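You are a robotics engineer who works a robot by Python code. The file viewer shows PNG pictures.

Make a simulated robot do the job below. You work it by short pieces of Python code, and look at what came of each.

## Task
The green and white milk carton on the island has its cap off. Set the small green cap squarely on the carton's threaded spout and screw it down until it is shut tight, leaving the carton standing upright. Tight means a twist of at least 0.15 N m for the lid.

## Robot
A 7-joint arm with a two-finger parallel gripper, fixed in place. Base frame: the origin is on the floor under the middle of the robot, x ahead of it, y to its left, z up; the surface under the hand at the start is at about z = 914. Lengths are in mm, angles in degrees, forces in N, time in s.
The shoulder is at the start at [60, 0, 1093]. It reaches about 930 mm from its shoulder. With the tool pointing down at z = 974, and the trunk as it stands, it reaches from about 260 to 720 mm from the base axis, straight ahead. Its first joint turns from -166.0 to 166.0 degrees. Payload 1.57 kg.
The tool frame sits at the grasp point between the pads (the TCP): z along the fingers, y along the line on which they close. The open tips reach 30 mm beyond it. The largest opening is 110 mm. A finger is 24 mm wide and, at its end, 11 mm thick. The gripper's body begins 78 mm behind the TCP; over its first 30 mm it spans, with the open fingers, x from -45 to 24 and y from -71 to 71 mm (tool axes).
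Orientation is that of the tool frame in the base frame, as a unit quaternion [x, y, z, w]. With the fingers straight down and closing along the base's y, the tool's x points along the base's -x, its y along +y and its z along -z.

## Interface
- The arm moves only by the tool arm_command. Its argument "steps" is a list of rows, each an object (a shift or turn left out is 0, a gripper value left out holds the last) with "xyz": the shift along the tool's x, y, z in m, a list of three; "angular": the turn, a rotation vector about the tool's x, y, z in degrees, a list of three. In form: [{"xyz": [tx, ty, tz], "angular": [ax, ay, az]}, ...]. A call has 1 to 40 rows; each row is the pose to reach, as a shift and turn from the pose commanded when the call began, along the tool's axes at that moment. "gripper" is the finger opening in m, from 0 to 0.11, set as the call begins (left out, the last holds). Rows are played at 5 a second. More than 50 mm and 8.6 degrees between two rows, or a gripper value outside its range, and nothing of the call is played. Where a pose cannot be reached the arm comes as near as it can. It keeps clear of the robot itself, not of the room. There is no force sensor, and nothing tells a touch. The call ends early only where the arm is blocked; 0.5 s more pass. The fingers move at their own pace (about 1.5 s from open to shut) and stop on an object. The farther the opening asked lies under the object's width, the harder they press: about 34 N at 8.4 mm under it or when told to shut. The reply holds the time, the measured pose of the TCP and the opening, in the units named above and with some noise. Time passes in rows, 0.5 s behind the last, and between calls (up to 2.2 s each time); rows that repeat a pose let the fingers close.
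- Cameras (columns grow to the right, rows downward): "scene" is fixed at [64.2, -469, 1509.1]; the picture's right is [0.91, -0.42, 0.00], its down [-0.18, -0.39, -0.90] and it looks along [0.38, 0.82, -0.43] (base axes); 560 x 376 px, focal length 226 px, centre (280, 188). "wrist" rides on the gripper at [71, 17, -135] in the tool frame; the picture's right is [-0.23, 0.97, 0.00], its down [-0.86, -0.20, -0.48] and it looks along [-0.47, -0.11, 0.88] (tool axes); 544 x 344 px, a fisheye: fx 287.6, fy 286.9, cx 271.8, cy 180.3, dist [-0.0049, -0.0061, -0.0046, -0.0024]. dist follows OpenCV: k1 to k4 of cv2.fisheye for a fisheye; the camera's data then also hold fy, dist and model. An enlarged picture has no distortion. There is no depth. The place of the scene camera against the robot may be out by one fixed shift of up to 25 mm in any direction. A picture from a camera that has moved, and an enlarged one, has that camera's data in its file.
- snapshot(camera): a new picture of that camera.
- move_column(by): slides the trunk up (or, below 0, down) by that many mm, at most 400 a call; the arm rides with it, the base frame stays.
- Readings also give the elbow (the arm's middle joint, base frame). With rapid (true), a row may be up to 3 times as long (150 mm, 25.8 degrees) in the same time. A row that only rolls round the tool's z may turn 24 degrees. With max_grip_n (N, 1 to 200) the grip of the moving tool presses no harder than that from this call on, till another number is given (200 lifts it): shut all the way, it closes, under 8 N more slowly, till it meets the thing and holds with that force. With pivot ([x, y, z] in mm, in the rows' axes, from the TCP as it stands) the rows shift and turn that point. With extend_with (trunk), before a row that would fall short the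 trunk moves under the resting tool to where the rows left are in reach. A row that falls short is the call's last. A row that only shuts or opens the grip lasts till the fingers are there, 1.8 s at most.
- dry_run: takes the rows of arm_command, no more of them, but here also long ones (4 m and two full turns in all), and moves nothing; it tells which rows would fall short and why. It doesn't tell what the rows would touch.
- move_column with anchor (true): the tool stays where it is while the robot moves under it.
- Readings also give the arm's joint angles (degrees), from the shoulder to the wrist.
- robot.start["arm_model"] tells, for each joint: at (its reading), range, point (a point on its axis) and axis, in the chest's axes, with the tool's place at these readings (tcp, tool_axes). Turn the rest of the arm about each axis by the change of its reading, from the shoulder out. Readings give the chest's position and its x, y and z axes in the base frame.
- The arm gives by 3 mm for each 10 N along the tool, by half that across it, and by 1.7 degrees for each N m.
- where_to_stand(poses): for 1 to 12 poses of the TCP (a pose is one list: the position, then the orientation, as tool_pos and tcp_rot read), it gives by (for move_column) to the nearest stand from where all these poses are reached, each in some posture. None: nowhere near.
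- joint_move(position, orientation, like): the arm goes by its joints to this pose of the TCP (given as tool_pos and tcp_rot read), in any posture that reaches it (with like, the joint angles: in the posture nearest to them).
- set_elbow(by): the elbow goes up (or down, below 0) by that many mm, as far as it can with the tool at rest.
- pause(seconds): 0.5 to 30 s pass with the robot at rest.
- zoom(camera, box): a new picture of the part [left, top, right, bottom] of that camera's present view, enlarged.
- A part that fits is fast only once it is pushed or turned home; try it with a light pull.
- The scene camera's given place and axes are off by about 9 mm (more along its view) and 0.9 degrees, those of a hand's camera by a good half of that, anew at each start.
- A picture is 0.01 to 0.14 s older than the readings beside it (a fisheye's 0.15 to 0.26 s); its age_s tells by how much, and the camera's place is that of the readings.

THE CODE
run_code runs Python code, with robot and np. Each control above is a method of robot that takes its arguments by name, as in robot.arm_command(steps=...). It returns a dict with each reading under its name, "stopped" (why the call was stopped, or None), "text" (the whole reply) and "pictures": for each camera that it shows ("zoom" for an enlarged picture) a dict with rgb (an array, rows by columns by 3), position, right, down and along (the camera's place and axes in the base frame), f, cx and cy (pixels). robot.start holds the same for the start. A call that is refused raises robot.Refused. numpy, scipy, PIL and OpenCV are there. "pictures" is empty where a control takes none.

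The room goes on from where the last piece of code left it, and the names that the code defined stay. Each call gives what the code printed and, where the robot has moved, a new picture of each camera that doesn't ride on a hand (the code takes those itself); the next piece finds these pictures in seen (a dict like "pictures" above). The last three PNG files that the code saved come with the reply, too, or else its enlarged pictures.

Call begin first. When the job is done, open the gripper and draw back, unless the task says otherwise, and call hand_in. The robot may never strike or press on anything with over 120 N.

Request:
begin()

```text
The code runs in /workdir/runs/start0.
clock: 0.0
tool_pos: [306.8, 269.0, 1316.4]
tcp_rot: [0.001, 1.0, 0.0, 0.0]
opening: 110.1
joint angles: [-47.3, -11.5, 21.0, 59.9, -0.1, 110.6, 47.3]
elbow: [82.4, 20.6, 1394.5]
trunk travel left (down, up): [-500.0, 90.0]
chest position: [0.3, 0.4, 1094.0]
chest axes: [[1.0, 0.0004, 0.0], [-0.0004, 1.0, -0.0001], [0.0, 0.0001, 1.0]]
at 0 s; pictures: scene
```

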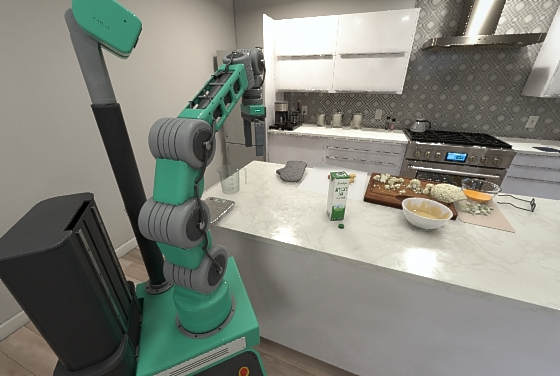

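```python
from PIL import Image
print(robot.start.keys())
print(robot.start['arm_model'])
r=robot.zoom(camera='scene',box=[300,155,390,245])
z=r['pictures']['zoom']; Image.fromarray(z['rgb']).save('z1.png')
print({k:v for k,v in z.items() if k!='rgb'}, z['rgb'].shape)
r=robot.snapshot(camera='wrist')
w=r['pictures']['wrist']; Image.fromarray(w['rgb']).save('w1.png')
print({k:v for k,v in w.items() if k!='rgb'})
print(r['text'])
print({k:v for k,v in r.items() if k not in('pictures','text')})
```

```text
dict_keys(['stopped', 'text', 'clock', 'tool_pos', 'tcp_rot', 'opening', 'joint angles', 'elbow', 'trunk travel left (down, up)', 'chest position', 'chest axes', 'pictures', 'arm_model'])
{'at': [-47.28, -11.51, 20.98, 59.94, -0.06, 110.59, 47.32], 'range': [[-164.0, 164.0], [-84.0, 118.0], [-26.0, 95.0], [2.0, 147.0], [-84.0, 84.0], [-115.0, 115.0], [-172.0, 172.0]], 'point': [[60.0, -0.1, -164.0], [60.0, -0.1, 0.1], [38.9, -23.0, 153.3], [81.1, 22.7, 301.5], [258.3, 214.6, 439.3], [307.3, 267.8, 466.4], [307.3, 267.8, 396.4]], 'axis': [[0.0, 0.0001, -1.0], [-0.7347, 0.6784, 0.0001], [-0.7347, 0.6784, 0.0001], [-0.7347, 0.6784, 0.0001], [0.2386, 0.2585, -0.9361], [-0.7354, 0.6776, -0.0003], [0.0003, -0.0001, -1.0]], 'slides': [False, False, False, False, False, False, False], 'tcp': [307.4, 267.8, 223.4], 'tool_axes': [[-1.0, -0.0003, -0.0003], [-0.0003, 1.0, -0.0001], [0.0003, -0.0001, -1.0]]}
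{'position': array([  64.2, -469. , 1509.1]), 'right': array([ 0.909 , -0.4168,  0.    ]), 'down': array([-0.1802, -0.3929, -0.9017]), 'along': array([ 0.3759,  0.8197, -0.4323]), 'f': 941.9, 'cx': 8.4, 'cy': 137.9, 'age_s': 0.024} (376, 560, 3)
{'position': array([ 236.7,  284.5, 1451.3]), 'right': array([ 2.277e-01,  9.737e-01, -4.000e-04]), 'down': array([ 0.855 , -0.1997,  0.4785]), 'along': array([ 0.4658, -0.1094, -0.8781]), 'f': 287.6, 'cx': 271.8, 'cy': 180.3, 'fy': 286.9, 'dist': array([-0.0049, -0.0061, -0.0046, -0.0024]), 'model': 'fisheye', 'age_s': 0.162}
taken
{'stopped': None, 'taken': ''}
at 0 s; pictures: z1.png, w1.png
```

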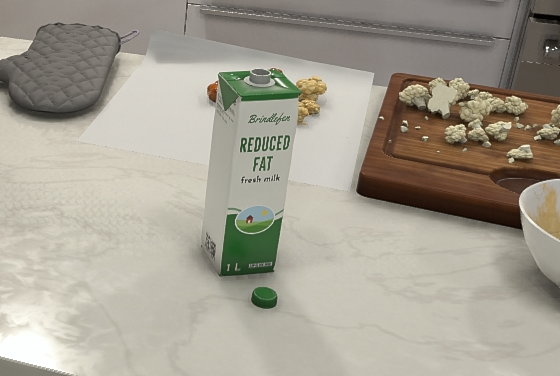

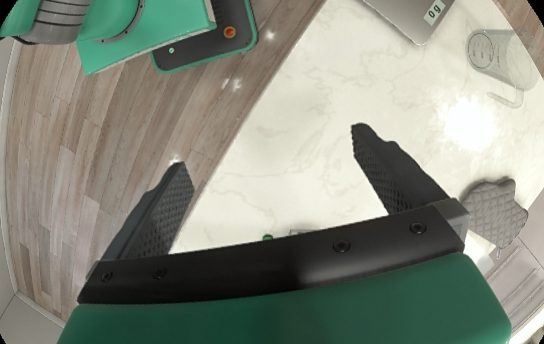

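```python
import cv2
from scipy.spatial.transform import Rotation as R
def ray(p,u,v):
    if p.get('model')=='fisheye':
        K=np.array([[p['f'],0,p['cx']],[0,p['fy'],p['cy']],[0,0,1.]])
        xy=cv2.fisheye.undistortPoints(np.array([[[u,v]]],float),K,np.array(p['dist'],float))[0,0]
    else:
        xy=np.array([(u-p['cx'])/p['f'],(v-p['cy'])/p.get('fy',p['f'])])
    d=xy[0]*np.array(p['right'])+xy[1]*np.array(p['down'])+np.array(p['along'])
    return np.array(p['position'],float),d/np.linalg.norm(d)
def onz(p,u,v,z):
    o,d=ray(p,u,v); return o+d*(z-o[2])/d[2]
def proj(p,P):
    q=np.array(P,float)-np.array(p['position'])
    c=np.array([q@np.array(p['right']),q@np.array(p['down']),q@np.array(p['along'])])
    if p.get('model')=='fisheye':
        r_=np.hypot(c[0],c[1]); th=np.arctan2(r_,c[2]); k=p['dist']
        td=th*(1+k[0]*th**2+k[1]*th**4+k[2]*th**6+k[3]*th**8)
        return np.array([p['cx']+p['f']*td*c[0]/r_,p['cy']+p['fy']*td*c[1]/r_])
    return np.array([p['cx']+p['f']*c[0]/c[2],p['cy']+p.get('fy',p['f'])*c[1]/c[2]])
def tri(rays):
    A=np.zeros((3,3));b=np.zeros(3)
    for o,d in rays:
        M=np.eye(3)-np.outer(d,d);A+=M;b+=M@o
    P=np.linalg.solve(A,b)
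    return P,[float(np.linalg.norm(np.cross(P-o,d))) for o,d in rays]
np.set_printoptions(precision=2,suppress=True)
for n,(u,v,zz) in dict(cap=(264,298,921),fl=(220,276,914),fr=(274,271,914),bl=(201,254,914)).items():
    print(n,onz(z,u,v,zz))
for zz in (1100,1110,1120,1130,1140):print(zz,onz(z,260,72,zz),onz(z,241,100,zz),onz(z,300,96,zz))
r=robot.zoom(camera='scene',box=[325,165,365,192])
z2=r['pictures']['zoom']; Image.fromarray(z2['rgb']).save('z2.png')
r=robot.zoom(camera='scene',box=[320,210,360,237])
z3=r['pictures']['zoom']; Image.fromarray(z3['rgb']).save('z3.png')
```

```text
cap [658.7  173.58 921.  ]
fl [647.9  235.69 914.  ]
fr [709.31 218.52 914.  ]
bl [655.05 282.25 914.  ]
1100 [ 763.72  346.35 1100.  ] [ 691.9   287.78 1100.  ] [ 758.22  269.68 1100.  ]
1110 [ 746.62  326.42 1110.  ] [ 676.56  269.28 1110.  ] [ 741.26  251.62 1110.  ]
1120 [ 729.53  306.49 1120.  ] [ 661.21  250.79 1120.  ] [ 724.29  233.57 1120.  ]
1130 [ 712.43  286.56 1130.  ] [ 645.87  232.29 1130.  ] [ 707.33  215.51 1130.  ]
1140 [ 695.33  266.63 1140.  ] [ 630.53  213.79 1140.  ] [ 690.36  197.45 1140.  ]
at 0 s; pictures: z2.png, z3.png
```

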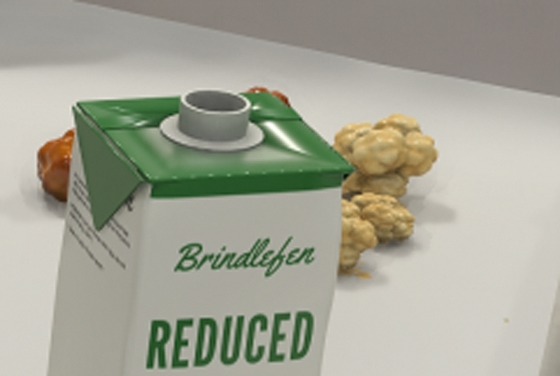

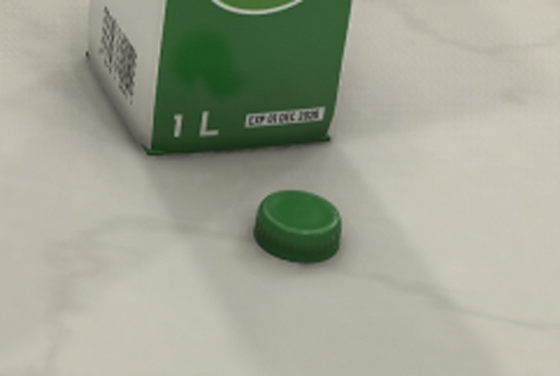

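```python
S={'p':np.array(robot.start['tool_pos'],float),'R':R.from_quat(robot.start['tcp_rot'])}
print(robot.start['tool_pos'],robot.start['tcp_rot'])
R0=R.from_quat([0,1,0,0])
def Rz(a): return R.from_euler('z',a,degrees=True)
def rows_to(wps,step=30,astep=6):
    rows=[];p0,Ra=S['p'],S['R'];pc,Rc=p0,Ra
    for p,Rt in wps:
        p=np.array(p,float)
        rv=(Rc.inv()*Rt).as_rotvec()
        n=max(1,int(np.ceil(np.linalg.norm(p-pc)/step)),int(np.ceil(np.degrees(np.linalg.norm(rv))/astep)))
        for i in range(1,n+1):
            pi=pc+(p-pc)*i/n;Ri=Rc*R.from_rotvec(rv*i/n)
            rows.append({'xyz':(Ra.inv().apply(pi-p0)/1000).tolist(),'angular':(Ra.inv()*Ri).as_rotvec(degrees=True).tolist()})
        pc,Rc=p,Rt
    return rows,pc,Rc
def rep(r):
    Rm=R.from_quat(r['tcp_rot'])
    print('t',r['clock'],'pos',r['tool_pos'],'err',np.array(r['tool_pos'])-S['p'],'rerr',(Rm*S['R'].inv()).as_rotvec(degrees=True),'open',r['opening'],'J',r['joint angles'],'stopped',r['stopped'])
def go(p,Rt=None,step=30,astep=6,hold=0,wps=None,**kw):
    global last
    Rt=S['R'] if Rt is None else Rt
    rows,pc,Rc=rows_to(wps or [(p,Rt)],step,astep)
    rows+= [rows[-1]]*hold
    r=robot.arm_command(steps=rows,**kw)
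    S['p'],S['R']=pc,Rc
    last=r;rep(r)
    if r['stopped']: print(r['text'])
    return r
def dry(wps):
    rows,_,_=rows_to(wps,1000,90)
    print(robot.dry_run(steps=rows)['text'])
dry([((660,250,1260),R0)])
dry([((660,250,1260),R0),((690,255,1140),R0)])
dry([((659,174,1260),R0),((659,174,940),R0)])
print(robot.where_to_stand(poses=[[659,174,940,0,1,0,0],[690,255,1140,0,1,0,0],[690,255,1230,0,1,0,0]])['text'])
```

```text
[306.8, 269.0, 1316.4] [0.001, 1.0, 0.0, 0.0]
would fall short: row 1 (row 1: joint 6 at its end (1 is at the shoulder); short by 142.0 mm and 0.0 degrees; no clear posture reaches the last pose from here; with extend_with the robot looks for a place from which the rows are in reach)
would fall short: row 1, 2 (row 1: joint 6 at its end (1 is at the shoulder); short by 142.0 mm and 0.0 degrees; no clear posture reaches the last pose from here; it does with the tool turned by [21.0, -21.0, 0.0] degrees about the base axes; with extend_with the robot looks for a place from which the rows are in reach)
would fall short: row 1, 2 (row 1: joint 6 at its end (1 is at the shoulder); short by 110.0 mm and 0.0 degrees; another posture of the arm reaches the last pose; with extend_with the robot looks for a place from which the rows are in reach)
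by: None
at 0 s; pictures: scene
```

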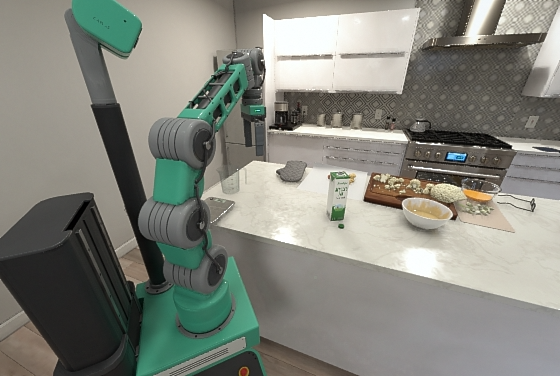

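```python
from scipy.optimize import least_squares
AM=robot.start['arm_model']
q0=np.array(AM['at']);QR=np.array(AM['range'])
def fk(q,chest=(0.3,0.4,1184.),allp=False):
    Rm=R.identity();t=np.zeros(3);pts=[]
    for i in range(7):
        a=np.array(AM['axis'][i]);a=a/np.linalg.norm(a);p=np.array(AM['point'][i])
        pts.append(Rm.apply(p)+t+chest)
        Ri=R.from_rotvec(a*np.radians(q[i]-q0[i]))
        t=t+Rm.apply(p-Ri.apply(p));Rm=Rm*Ri
    P=Rm.apply(AM['tcp'])+t+chest
    Rt=Rm*R.from_matrix(np.array(AM['tool_axes']).T)
    return (P,Rt,pts) if allp else (P,Rt)
def ik(p,Rt,qi=None,chest=(0.3,0.4,1184.)):
    qi=q0 if qi is None else np.array(qi,float)
    def f(q):
        P,Rm=fk(q,chest)
        return np.r_[P-p,5*(Rm*Rt.inv()).as_rotvec(degrees=True),0.001*(q-qi)]
    s=least_squares(f,np.clip(qi,QR[:,0]+.01,QR[:,1]-.01),bounds=(QR[:,0],QR[:,1]))
    return s.x,np.linalg.norm(s.fun[:3]),np.linalg.norm(s.fun[3:6])/5
for p in [(659,174,940),(690,255,1140),(660,250,1140),(600,230,1230),(560,220,1230)]:
    print(p,ik(np.array(p),R0))
r=robot.move_column(by=90)
print(r['text'])
```

```text
(659, 174, 940) (array([-16.18,  44.83,  29.34,  40.21,   0.02,  65.63,  16.16]), np.float64(1.9010491682961065e-05), np.float64(1.8264617854883454e-06))
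(690, 255, 1140) (array([-22.02,  73.49, -13.28,  19.02,  -0.03,  98.95,  22.04]), np.float64(11.14026576049), np.float64(1.8284409808113817))
(660, 250, 1140) (array([-22.59,  55.69,   4.43,  25.53,  -0.1 ,  94.35,  22.69]), np.float64(8.132804415049918e-05), np.float64(1.6602218126336934e-05))
(600, 230, 1230) (array([-23.05,  31.82,  15.51,  36.4 ,  -0.07,  96.27,  23.11]), np.float64(2.6812904146937407e-05), np.float64(8.216717272869911e-06))
(560, 220, 1230) (array([-22.7 ,  20.35,  15.59,  54.  ,  -7.34,  90.06,  30.04]), np.float64(2.8217472873176957e-05), np.float64(3.790471874700852e-05))
clock: 1.6
tool_pos: [306.7, 267.8, 1407.5]
tcp_rot: [0.001, 1.0, 0.0, 0.0]
opening: 110.1
joint angles: [-47.3, -11.4, 20.7, 60.1, -0.1, 110.6, 47.4]
elbow: [80.4, 21.0, 1483.9]
trunk travel left (down, up): [-590.0, 0.0]
chest position: [-0.4, 1.7, 1182.4]
chest axes: [[1.0, 0.0, -0.0001], [0.0, 1.0, -0.0002], [0.0001, 0.0002, 1.0]]
at 2 s; pictures: scene
```

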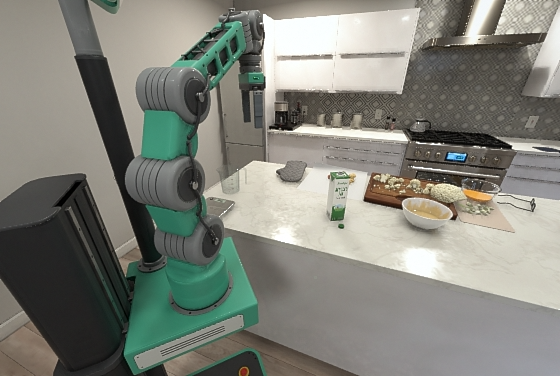

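```python
S['p']=np.array([306.8,268.5,1406.4]);S['R']=R0
def Ry(a): return R.from_euler('y',a,degrees=True)
def Rx(a): return R.from_euler('x',a,degrees=True)
V={}
def snap(name,box=None,scale=2):
    r=robot.snapshot(camera='wrist') if box is None else robot.zoom(camera='wrist',box=box)
    p=list(r['pictures'].values())[0] if box is None else r['pictures']['zoom']
    V[name]=p
    im=Image.fromarray(p['rgb']); im=im.resize((im.width*scale,im.height*scale),Image.BICUBIC); im.save(name+'.png')
    return p
dry([((620,230,1230),Ry(-10)*R0)])
go((620,230,1230),Ry(-10)*R0,hold=2)
p=snap('a')
```

```text
every row is in reach
t 5.0 pos [620.9, 230.3, 1229.2] err [ 0.9  0.3 -0.8] rerr [ 0.12  0.02 -0.1 ] open 110.1 J [-18.6, 28.2, 36.3, 12.5, -41.7, 94.7, 60.1] stopped None
at 5 s; pictures: scene, a.png
```

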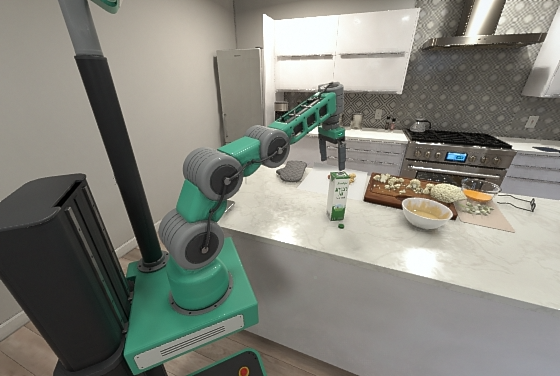

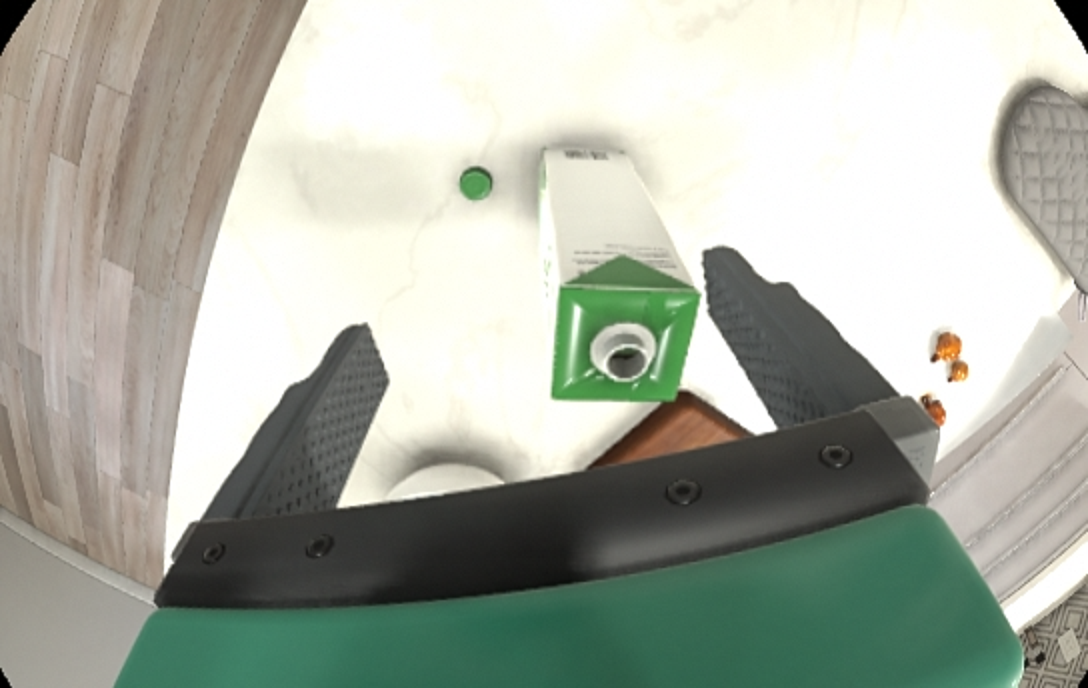

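```python
p=snap('a_top',[262,120,362,210],2)
p=snap('a_bot',[215,55,325,125],2)
for k in ('a_top','a_bot'):print({kk:v for kk,v in V[k].items() if kk!='rgb'},V[k]['rgb'].shape)
print(tri([ray(V['a'],626/2,358/2),ray(z2,215,101)]))
print(tri([ray(V['a'],476/2,184/2),ray(z3,298,212)]))
```

```text
{'position': array([ 527.4,  245.1, 1349.8]), 'right': array([0.22, 0.97, 0.04]), 'down': array([ 0.76, -0.2 ,  0.62]), 'along': array([ 0.61, -0.11, -0.78]), 'f': 1493.3, 'cx': 51.8, 'cy': 356.3, 'age_s': 0.184} (544, 544, 3)
{'position': array([ 527.4,  245.1, 1349.8]), 'right': array([0.22, 0.97, 0.04]), 'down': array([ 0.76, -0.2 ,  0.62]), 'along': array([ 0.61, -0.11, -0.78]), 'f': 1310.4, 'cx': 280.8, 'cy': 710.4, 'age_s': 0.184} (544, 544, 3)
(array([ 689.34,  254.81, 1147.15]), [3.4514692343694313, 3.4514692343693163])
(array([669.44, 177.61, 923.08]), [5.905759436398034, 5.9057594363979655])
at 5 s; pictures: a_top.png, a_bot.png
```

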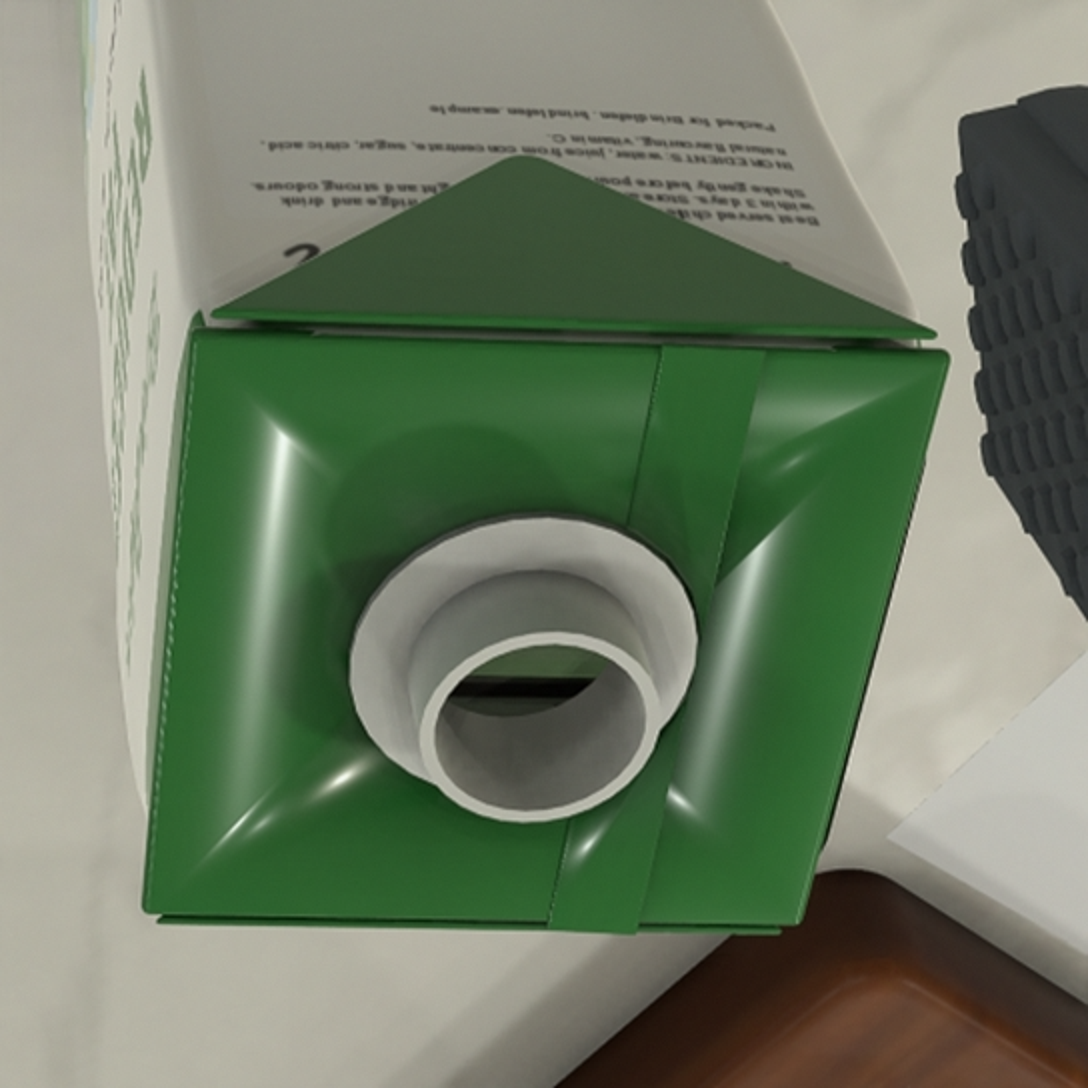

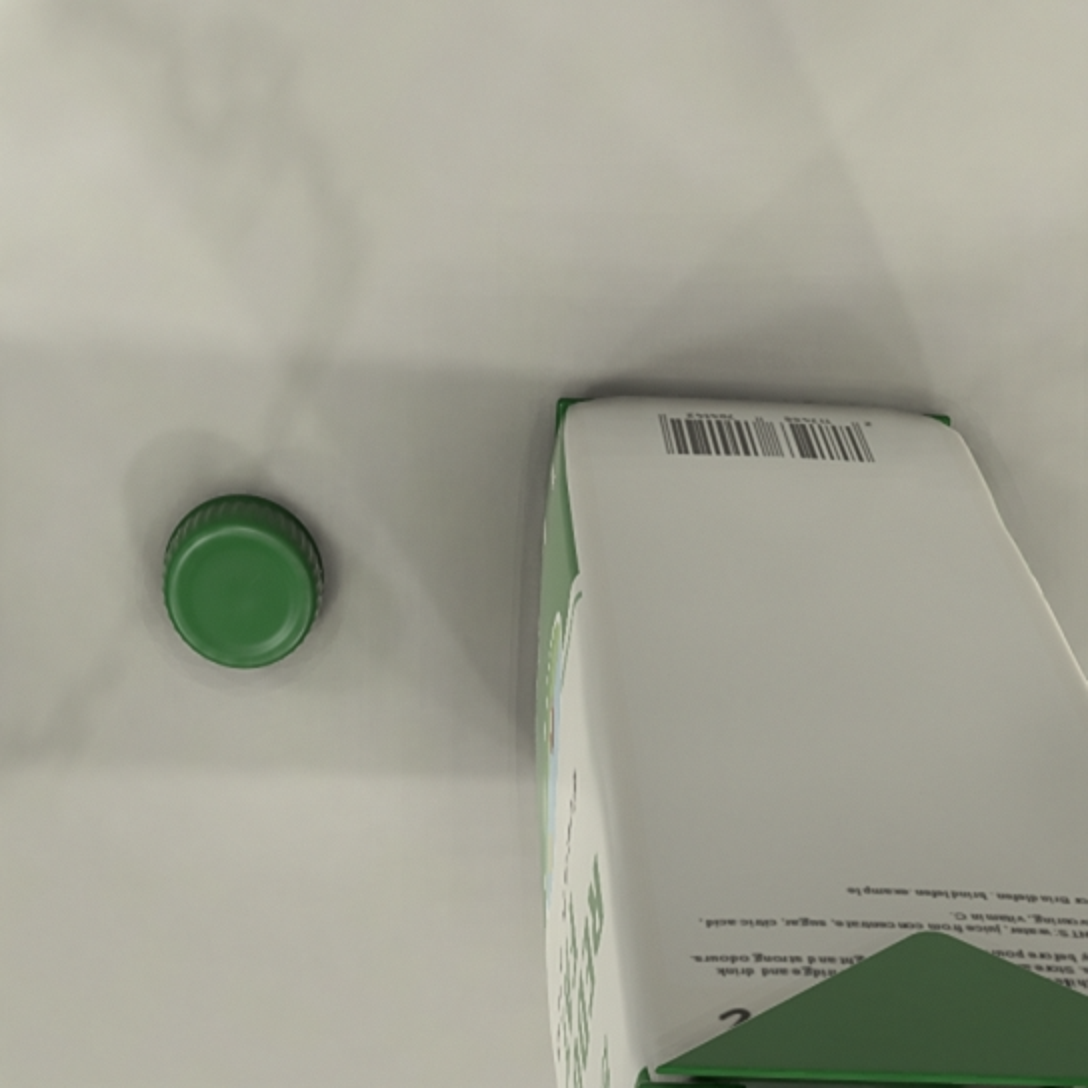

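```python
SP=np.array([689,255,1147.])
al=np.array([-71,-17,135.]);al/=np.linalg.norm(al)
def lookpose(T,Rt,d): return T-d*Rt.apply(al),Rt
def tiltR(az,t):  # fingers lean toward azimuth az by t
    return R.from_rotvec(np.radians(t)*np.array([np.sin(np.radians(az)),-np.cos(np.radians(az)),0]))
cands={'b':(20,20,70),'c':(20,20,-60),'d':(20,25,130),'e':(20,25,-120),'f':(-15,55,-15),'g':(65,50,70)}
for k,(az,t,roll) in cands.items():
    Rt=tiltR(az,t)*Rz(roll)*R0
    p,Rt=lookpose(SP,Rt,85)
    q,e,ea=ik(p,Rt,last['joint angles'])
    print(k,p,Rt.apply([0,0,1]),q,round(e,1),round(ea,1))
    dry([(p,Rt)])
```

```text
b [ 644.52  213.19 1206.15] [ 0.32  0.12 -0.94] [-11.87  44.34  25.89   2.   -84.    87.22  26.26] 5.9 1.8
would fall short: row 1 (row 1: joint 4, 5 at its end (1 is at the shoulder); short by 9.0 mm and 16.0 degrees; another posture of the arm reaches the last pose; with extend_with the robot looks for a place from which the rows are in reach)
c [ 653.32  284.96 1218.09] [ 0.32  0.12 -0.94] [-27.97  21.27  40.78  21.85  11.36  76.02  76.46] 0.0 0.0
every row is in reach
d [ 676.97  207.87 1216.71] [ 0.4   0.14 -0.91] [-10.43  59.78   5.63   2.   -84.    86.09 -34.82] 8.2 1.7
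would fall short: row 2 (row 2: joint 4, 5 at its end (1 is at the shoulder); short by 22.0 mm and 48.0 degrees; another posture of the arm reaches the last pose; with extend_with the robot looks for a place from which the rows are in reach)
e [ 683.94  272.38 1230.05] [ 0.4   0.14 -0.91] [-25.59  24.15  48.44   5.54  10.39  76.76 134.95] 0.0 0.0
every row is in reach
f [ 610.49  285.78 1157.67] [ 0.79 -0.21 -0.57] [-30.06  87.93 -26.     2.   -84.   115.   124.45] 49.5 21.7
would fall short: row 1 (row 1: joint 4, 5 at its end (1 is at the shoulder); short by 74.0 mm and 39.0 degrees; another posture of the arm reaches the last pose; with extend_with the robot looks for a place from which the rows are in reach)
g [ 648.54  182.31 1164.42] [ 0.32  0.69 -0.64] [  6.67  10.02  80.74   2.   -69.51  39.09  -8.38] 0.0 0.0
would fall short: row 1 (row 1: joint 4, 5 at its end (1 is at the shoulder); short by 70.0 mm and 63.0 degrees; another posture of the arm reaches the last pose; with extend_with the robot looks for a place from which the rows are in reach)
at 5 s; pictures: scene
```

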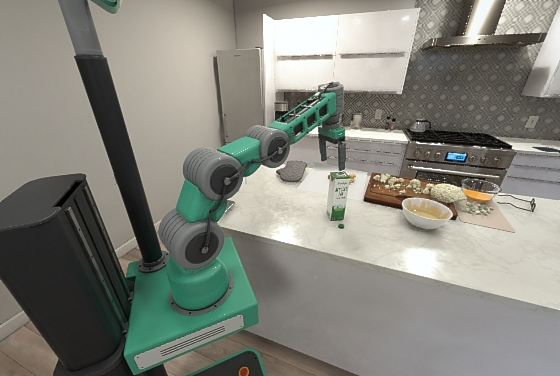

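```python
def view(k,az,t,roll,d=85,T=None,box=[212,120,332,240]):
    T=SP if T is None else T
    Rt=tiltR(az,t)*Rz(roll)*R0
    p,Rt=lookpose(T,Rt,d)
    r=go(p,Rt,hold=3)
    V[k+'_r']=r
    pw=robot.snapshot(camera='wrist')['pictures']['wrist'];V[k]=pw
    snap(k+'_top',box,2)
view('c',20,20,-60,d=90)
view('e',20,25,-120,d=90)
```

```text
t 7.9 pos [650.8, 285.6, 1221.5] err [-0.43 -1.13 -0.78] rerr [ 0.1  -0.27  0.15] open 110.1 J [-19.4, 51.6, 17.1, 1.1, -70.1, 89.8, 149.4] stopped None
t 9.5 pos [670.4, 280.6, 1229.9] err [-13.24   7.2   -5.04] rerr [-11.29  -1.33  27.87] open 110.1 J [-18.0, 53.7, 13.8, 1.3, -65.1, 88.0, 173.2] stopped None
at 9 s; pictures: scene, c_top.png, e_top.png
```

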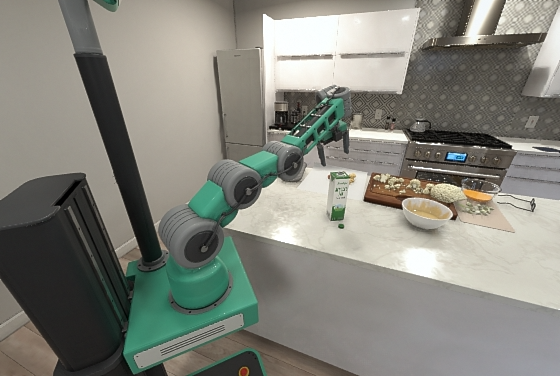

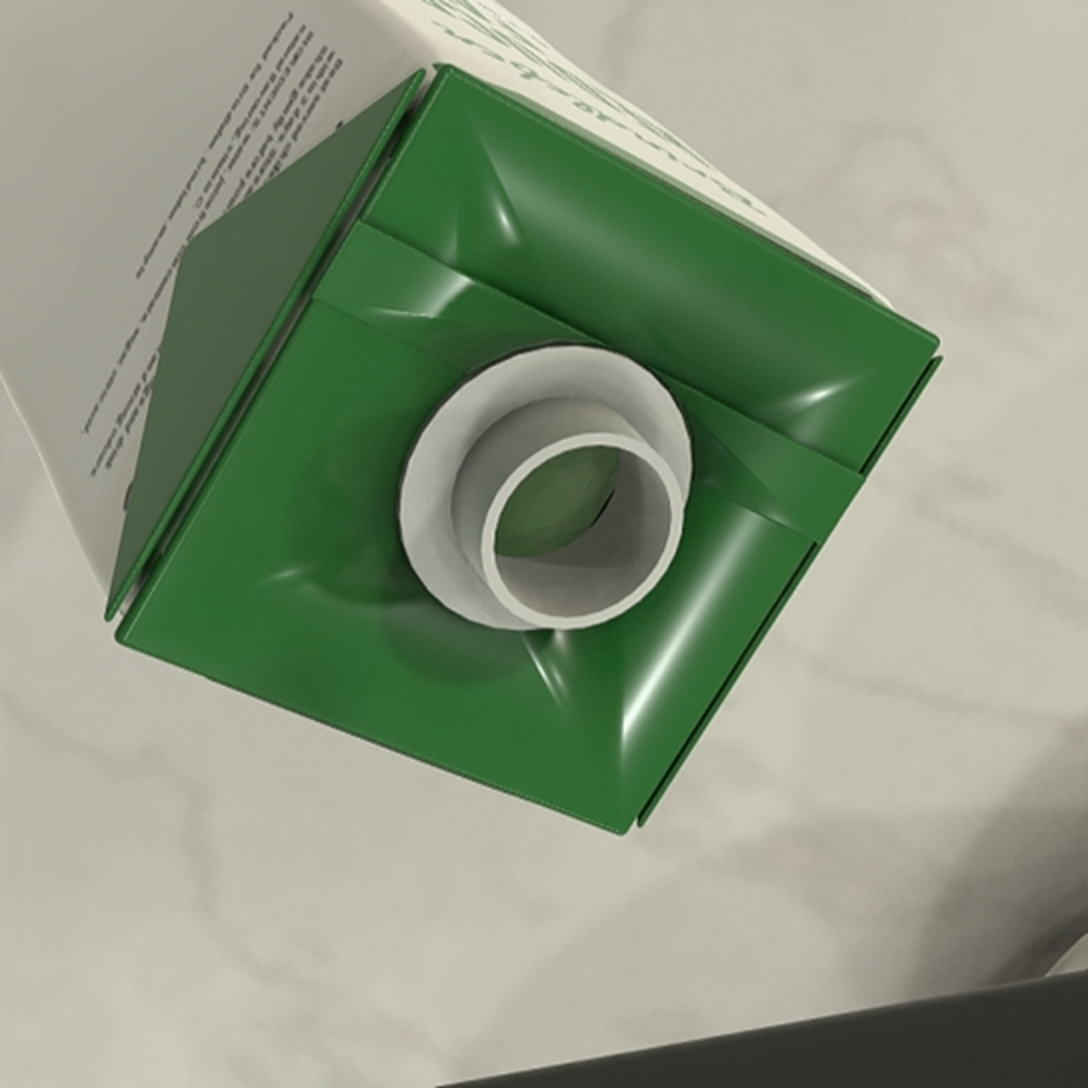

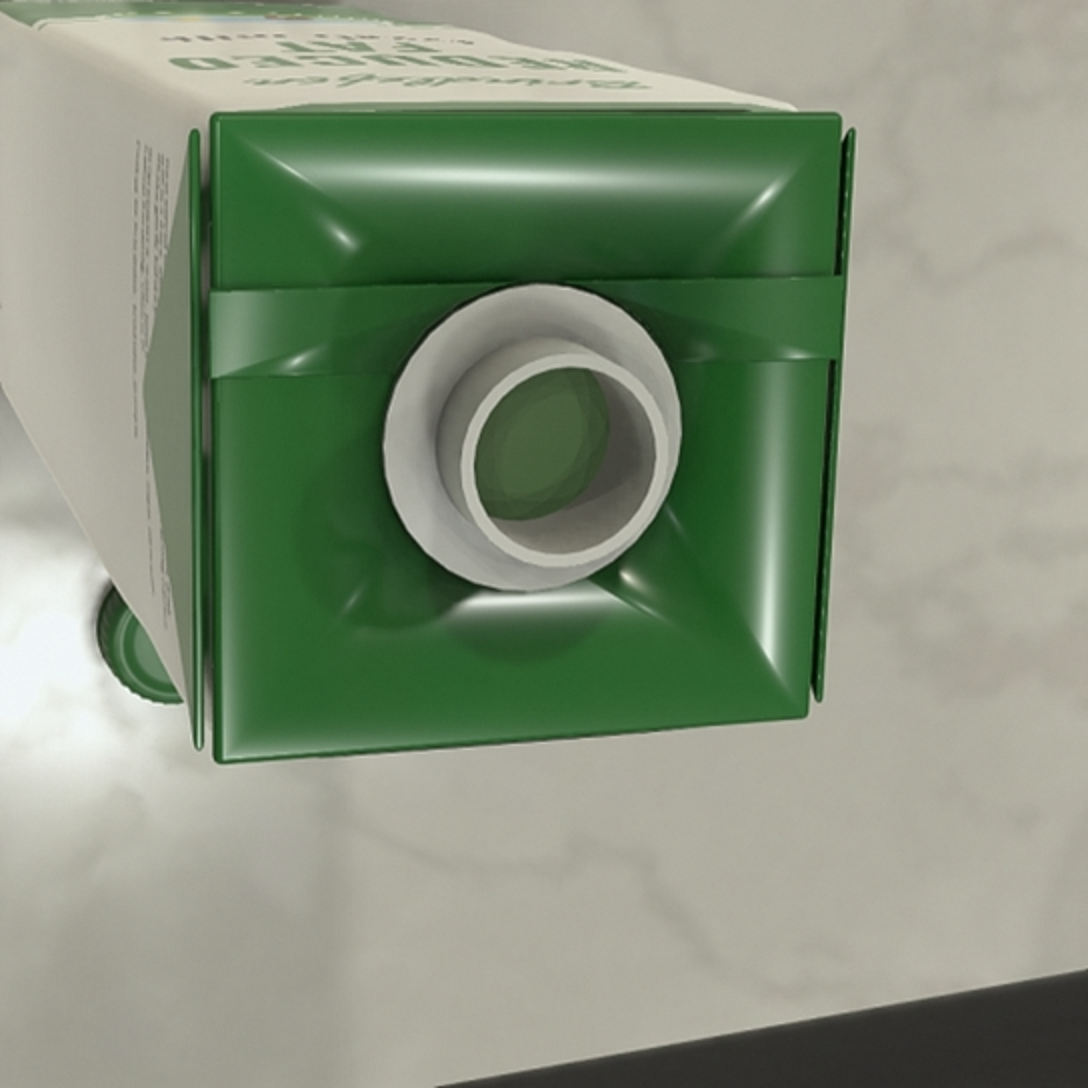

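```python
print(last['text'])
def ik5(p,Rt,q5=0,qi=None,chest=(0.,1.,1183.),w=0.05):
    qi=np.array([-22,40,20,20,q5,85,0.]) if qi is None else np.array(qi,float)
    best=None
    for q7 in (-120,0,120):
        qq=qi.copy();qq[6]=q7
        def f(q):
            P,Rm=fk(q,chest)
            return np.r_[P-p,5*(Rm*Rt.inv()).as_rotvec(degrees=True),w*(q[4]-q5),0.002*(q[2]-q[3])]
        s=least_squares(f,np.clip(qq,QR[:,0]+.01,QR[:,1]-.01),bounds=(QR[:,0],QR[:,1]))
        if best is None or s.cost<best.cost:best=s
    s=best
    return s.x,np.linalg.norm(s.fun[:3]),np.linalg.norm(s.fun[3:6])/5
def pathchk(qa,qb):
    out=[]
    for t in np.linspace(0,1,9):
        P,Rm=fk(np.array(qa)*(1-t)+np.array(qb)*t,(0,1,1183.))
        tips=[P+Rm.apply([0,s*66,30]) for s in(-1,1)]
        out.append(np.r_[P,min(x[2] for x in tips)])
    return np.array(out)
Rt=tiltR(20,20)*Rz(0)*R0
p=np.array([600,225,1270.])
q,e,ea=ik5(p,Rt);print(q,e,ea)
print(pathchk(last['joint angles'],q))
```

```text
clock: 9.5
tool_pos: [670.4, 280.6, 1229.9]
tcp_rot: [0.693, 0.695, 0.177, 0.073]
opening: 110.1
joint angles: [-18.0, 53.7, 13.8, 1.3, -65.1, 88.0, 173.2]
elbow: [331.4, 91.2, 1302.4]
out of reach, approached as far as the arm can: row 6 (row 6: joint 4, 7 at its end (1 is at the shoulder); short by 1.0 mm and 3.0 degrees)
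joints allow a turn about the tool's z of: [0.0, -350.0]
trunk travel left (down, up): [-590.0, 0.0]
chest position: [-0.5, -0.4, 1186.6]
chest axes: [[1.0, 0.0, 0.0], [0.0, 1.0, 0.0], [0.0, 0.0, 1.0]]
[-23.52   8.97  19.72  60.64   3.66  70.67  19.85] 0.0013218181011829635 0.0015348957242094046
[[ 669.29  280.59 1228.42 1177.69]
 [ 664.74  288.99 1242.26 1191.41]
 [ 659.72  293.69 1254.26 1203.08]
 [ 653.97  294.23 1263.95 1212.5 ]
 [ 647.13  290.23 1270.97 1219.77]
 [ 638.79  281.42 1275.08 1225.21]
 [ 628.48  267.62 1276.21 1229.19]
 [ 615.7   248.78 1274.44 1232.08]
 [ 600.    225.   1270.   1234.09]]
at 9 s; pictures: none, as the robot has not moved
```

```python
def jm(p,Rt,q):
    global last
    r=robot.joint_move(position=list(map(float,p)),orientation=Rt.as_quat().tolist(),like=list(map(float,q)))
    S['p'],S['R']=np.array(p,float),Rt;last=r;rep(r);return r
jm(p,Rt,q)
for k,(az,t,roll) in {'b':(20,20,60),'d':(20,25,130),'f':(0,50,0),'g':(65,45,70)}.items():
    Rt_=tiltR(az,t)*Rz(roll)*R0
    p_,Rt_=lookpose(SP,Rt_,90)
    print(k,p_,ik5(p_,Rt_));dry([(p_,Rt_)])
```

```text
t 12.7 pos [599.1, 225.6, 1269.5] err [-0.9  0.6 -0.5] rerr [-0.14 -0.08 -0.14] open 110.1 J [-24.0, 8.5, 20.8, 60.0, 4.8, 70.6, 19.3] stopped None
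b [ 636.28  215.46 1208.29] (array([-20.56,   6.71,  42.15,  43.27,   0.53,  67.87, -39.97]), np.float64(0.00014984132606963096), np.float64(0.00018797951973918903))
every row is in reach
d [ 676.26  205.1  1220.81] (array([ -17.72,   13.57,   32.76,   45.58,   -2.11,   63.1 , -110.19]), np.float64(0.0005989733011856342), np.float64(0.0006382292043480627))
every row is in reach
f [ 601.59  264.97 1165.99] (array([-41.9 ,  14.47,   0.4 , 106.33,  31.94,  14.75,  20.95]), np.float64(0.008743672001483937), np.float64(0.004888096897522191))
every row is in reach
g [ 646.98  179.79 1173.04] (array([  4.28,  34.38, -11.42,  89.73, -52.69,  33.78, -30.73]), np.float64(0.01769864531163907), np.float64(0.0085840544028045))
every row is in reach
at 13 s; pictures: scene
```

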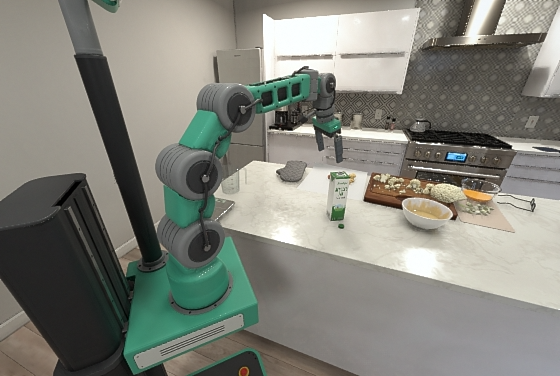

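```python
view('b',20,20,60,d=95)
view('d',20,25,130,d=95)
```

```text
t 15.4 pos [633.7, 214.7, 1211.3] err [ 0.35  1.44 -0.4 ] rerr [ 0.24  0.14 -0.16] open 110.1 J [-20.5, 13.2, 22.5, 60.2, 0.2, 64.2, -39.6] stopped None
t 18.5 pos [676.3, 202.3, 1225.0] err [ 0.75 -0.03  0.09] rerr [ 0.1  -0.03 -0.01] open 110.1 J [-17.6, 17.7, 20.6, 55.6, -2.1, 61.1, -110.3] stopped None
at 19 s; pictures: scene, b_top.png, d_top.png
```

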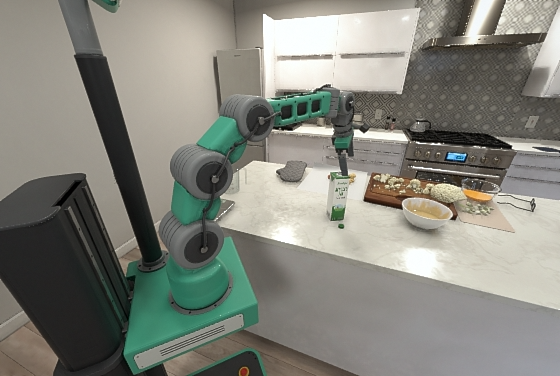

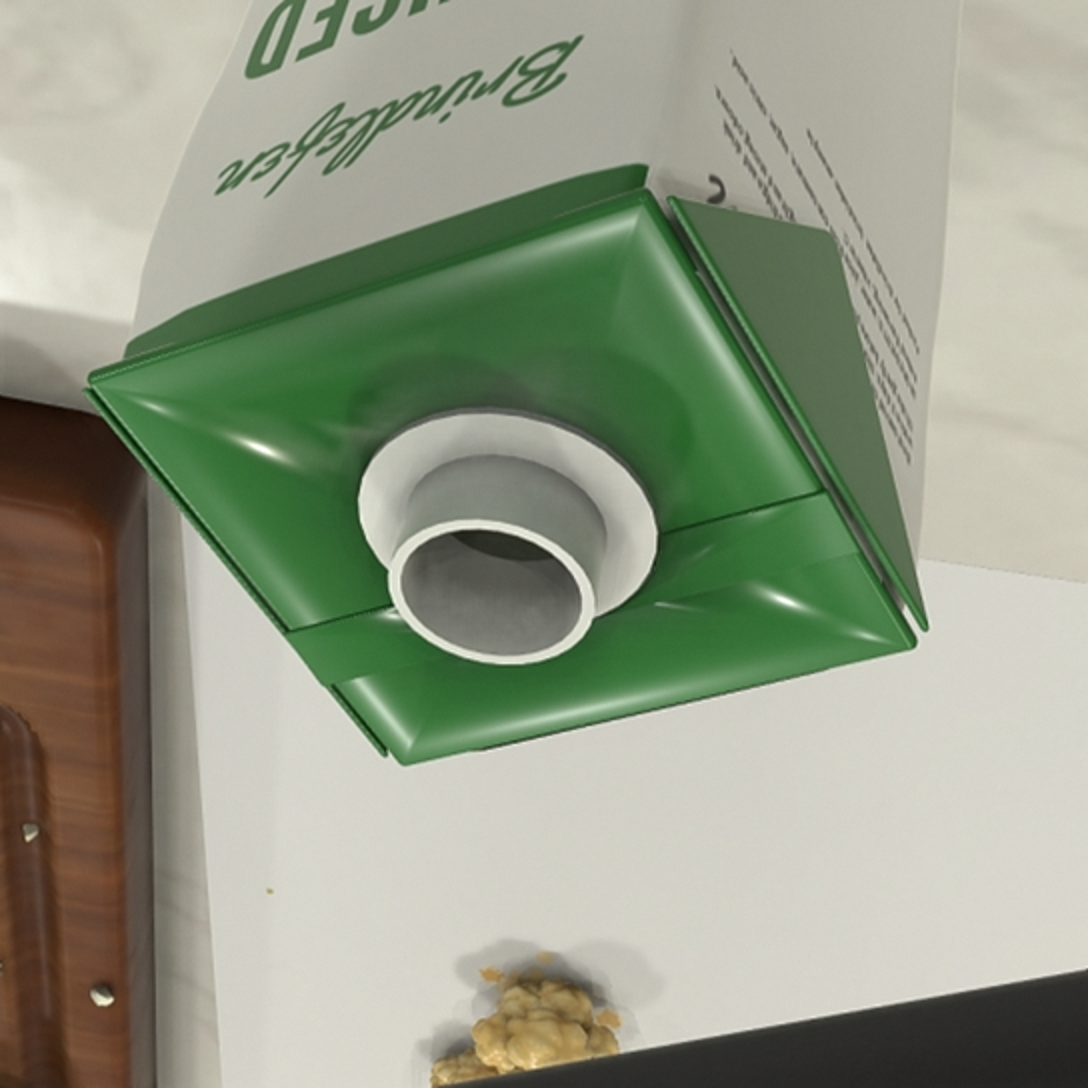

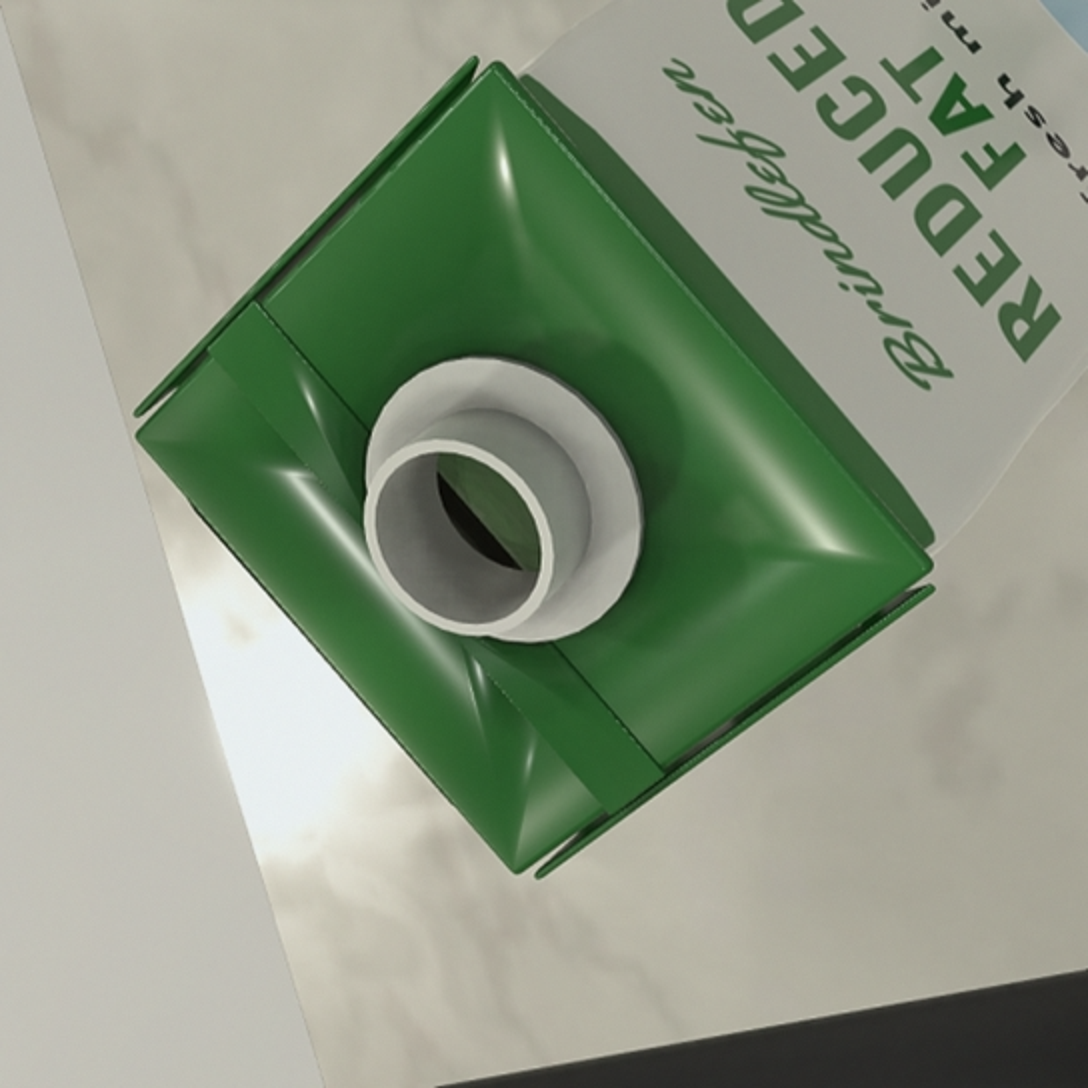

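```python
Rt=tiltR(10,30)*Rz(20)*R0
go((600,230,1230),Rt)
view('f',0,50,0,d=100)
obs={'a_top':dict(FL=(194,328),BL=(948,352),BR=(801,924),FR=(144,911),S=(540,727),F=(523,657)),
'c_top':dict(BL=(443,66),BR=(939,341),FR=(624,834),FL=(116,637),S=(582,531),F=(545,487)),
'e_top':dict(BL=(213,115),BR=(840,114),FR=(806,716),FL=(217,762),S=(565,459),F=(533,437)),
'b_top':dict(FL=(648,192),FR=(89,378),BR=(402,765),BL=(916,645),S=(491,592),F=(508,523)),
'd_top':dict(FR=(496,63),FL=(932,566),BL=(517,874),BR=(137,434),S=(459,537),F=(504,499))}
for n in ['FL','FR','BL','BR','S','F']:
    P,e=tri([ray(V[k],(o[n][0]-.5)/2,(o[n][1]-.5)/2) for k,o in obs.items()]);print(n,P,np.array(e))
```

```text
t 22.8 pos [600.4, 230.6, 1231.2] err [0.4 0.6 1.2] rerr [ 0.25 -0.21  0.09] open 110.1 J [-28.7, -1.2, 27.4, 73.2, 14.4, 50.8, -4.9] stopped None
t 24.5 pos [591.1, 266.4, 1167.7] err [-0.78  0.32 -0.4 ] rerr [-0.3  -0.16  0.11] open 110.1 J [-43.3, -6.1, 38.5, 84.4, 33.8, 18.8, 18.8] stopped None
FL [ 655.96  234.44 1137.84] [2.45 2.18 1.85 2.69 1.99]
FR [ 716.42  216.48 1138.77] [2.17 2.26 1.81 2.43 1.77]
BL [ 673.7   295.18 1138.33] [2.32 2.63 1.79 2.89 1.89]
BR [ 734.42  277.2  1138.77] [1.79 2.75 1.77 2.82 1.38]
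S [ 695.32  255.8  1149.2 ] [2.15 2.46 1.91 2.74 1.75]
F [ 695.24  255.87 1139.3 ] [2.19 2.57 1.88 2.84 1.62]
at 26 s; pictures: scene, f_top.png
```

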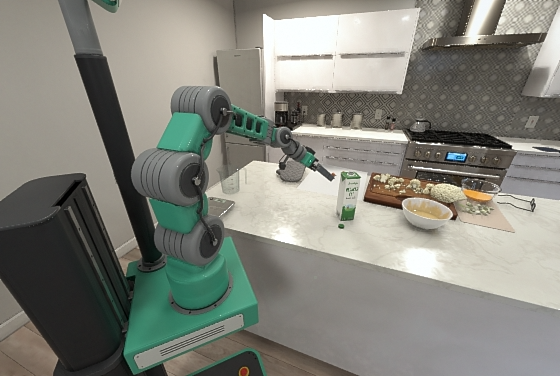

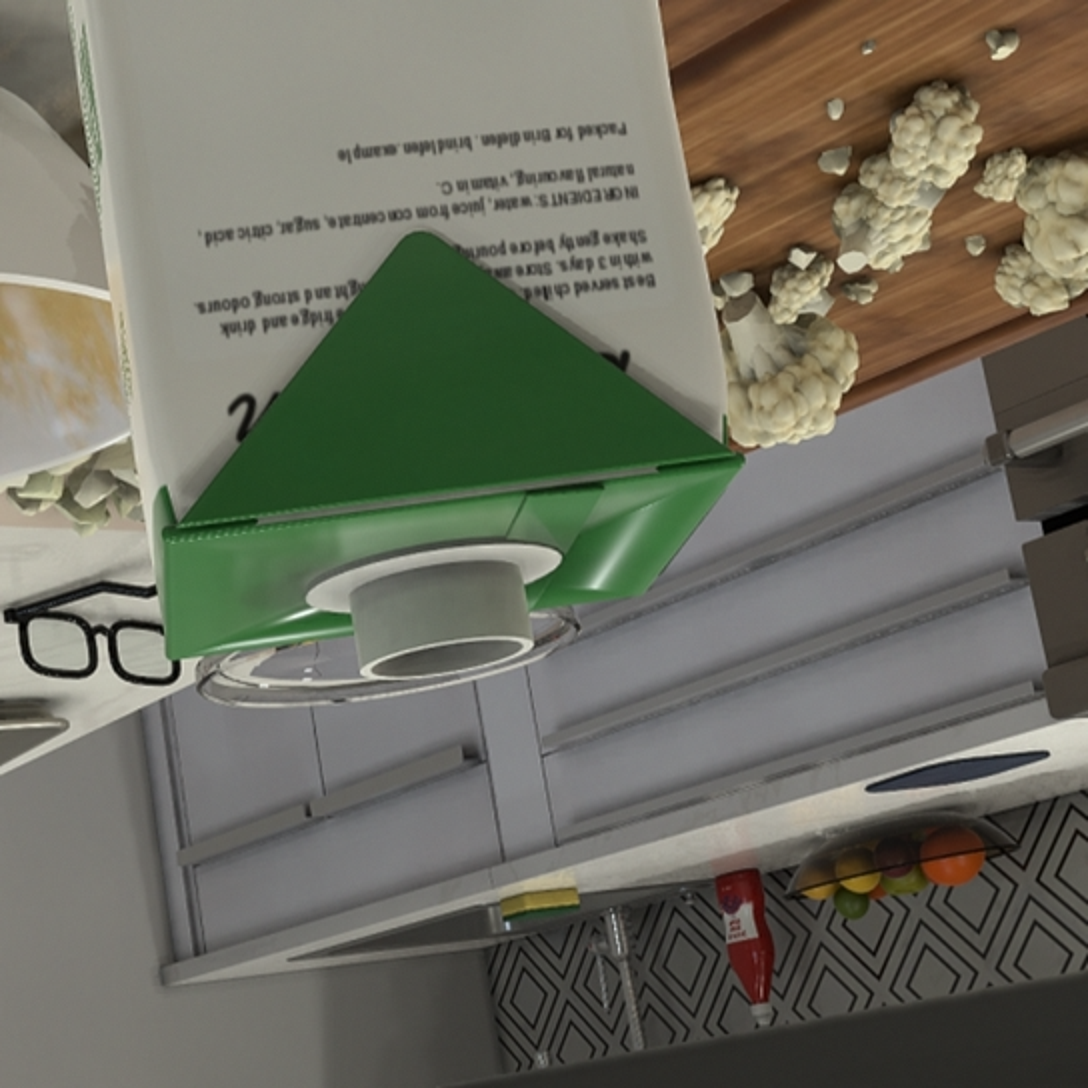

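```python
r=robot.zoom(camera='scene',box=[300,155,390,245])
z4=r['pictures']['zoom']; Image.fromarray(z4['rgb']).save('z4.png')
p=snap('f2')
Image.fromarray(V['f']['rgb']).resize((1088,688)).save('f1.png')
G0={}
for n in ['FL','FR','BL','BR','S','F']:
    P,e=tri([ray(V[k],(o[n][0]-.5)/2,(o[n][1]-.5)/2) for k,o in obs.items()]);G0[n]=P
    print(n,proj(V['f_top'],P)*2,proj(z4,P))
print(V['f_r']['text'])
```

```text
FL [230.55 418.46] [248.61  90.53]
FR [218.83 581.61] [307.54  86.36]
BL [906.72 337.87] [226.79  67.65]
BR [756.5  508.06] [282.79  64.26]
S [547.54 571.48] [267.6   67.29]
F [531.82 478.63] [266.37  76.07]
clock: 24.5
tool_pos: [591.1, 266.4, 1167.7]
tcp_rot: [-0.002, 0.906, -0.002, 0.424]
opening: 110.1
joint angles: [-43.3, -6.1, 38.5, 84.4, 33.8, 18.8, 18.8]
elbow: [132.8, 68.0, 1451.8]
joints allow a turn about the tool's z of: [150.0, -190.0]
trunk travel left (down, up): [-590.0, 0.0]
chest position: [-0.0, -0.7, 1184.3]
chest axes: [[1.0, 0.0, 0.0001], [0.0, 1.0, -0.0002], [-0.0001, 0.0002, 1.0]]
at 26 s; pictures: z4.png, f2.png, f1.png
```

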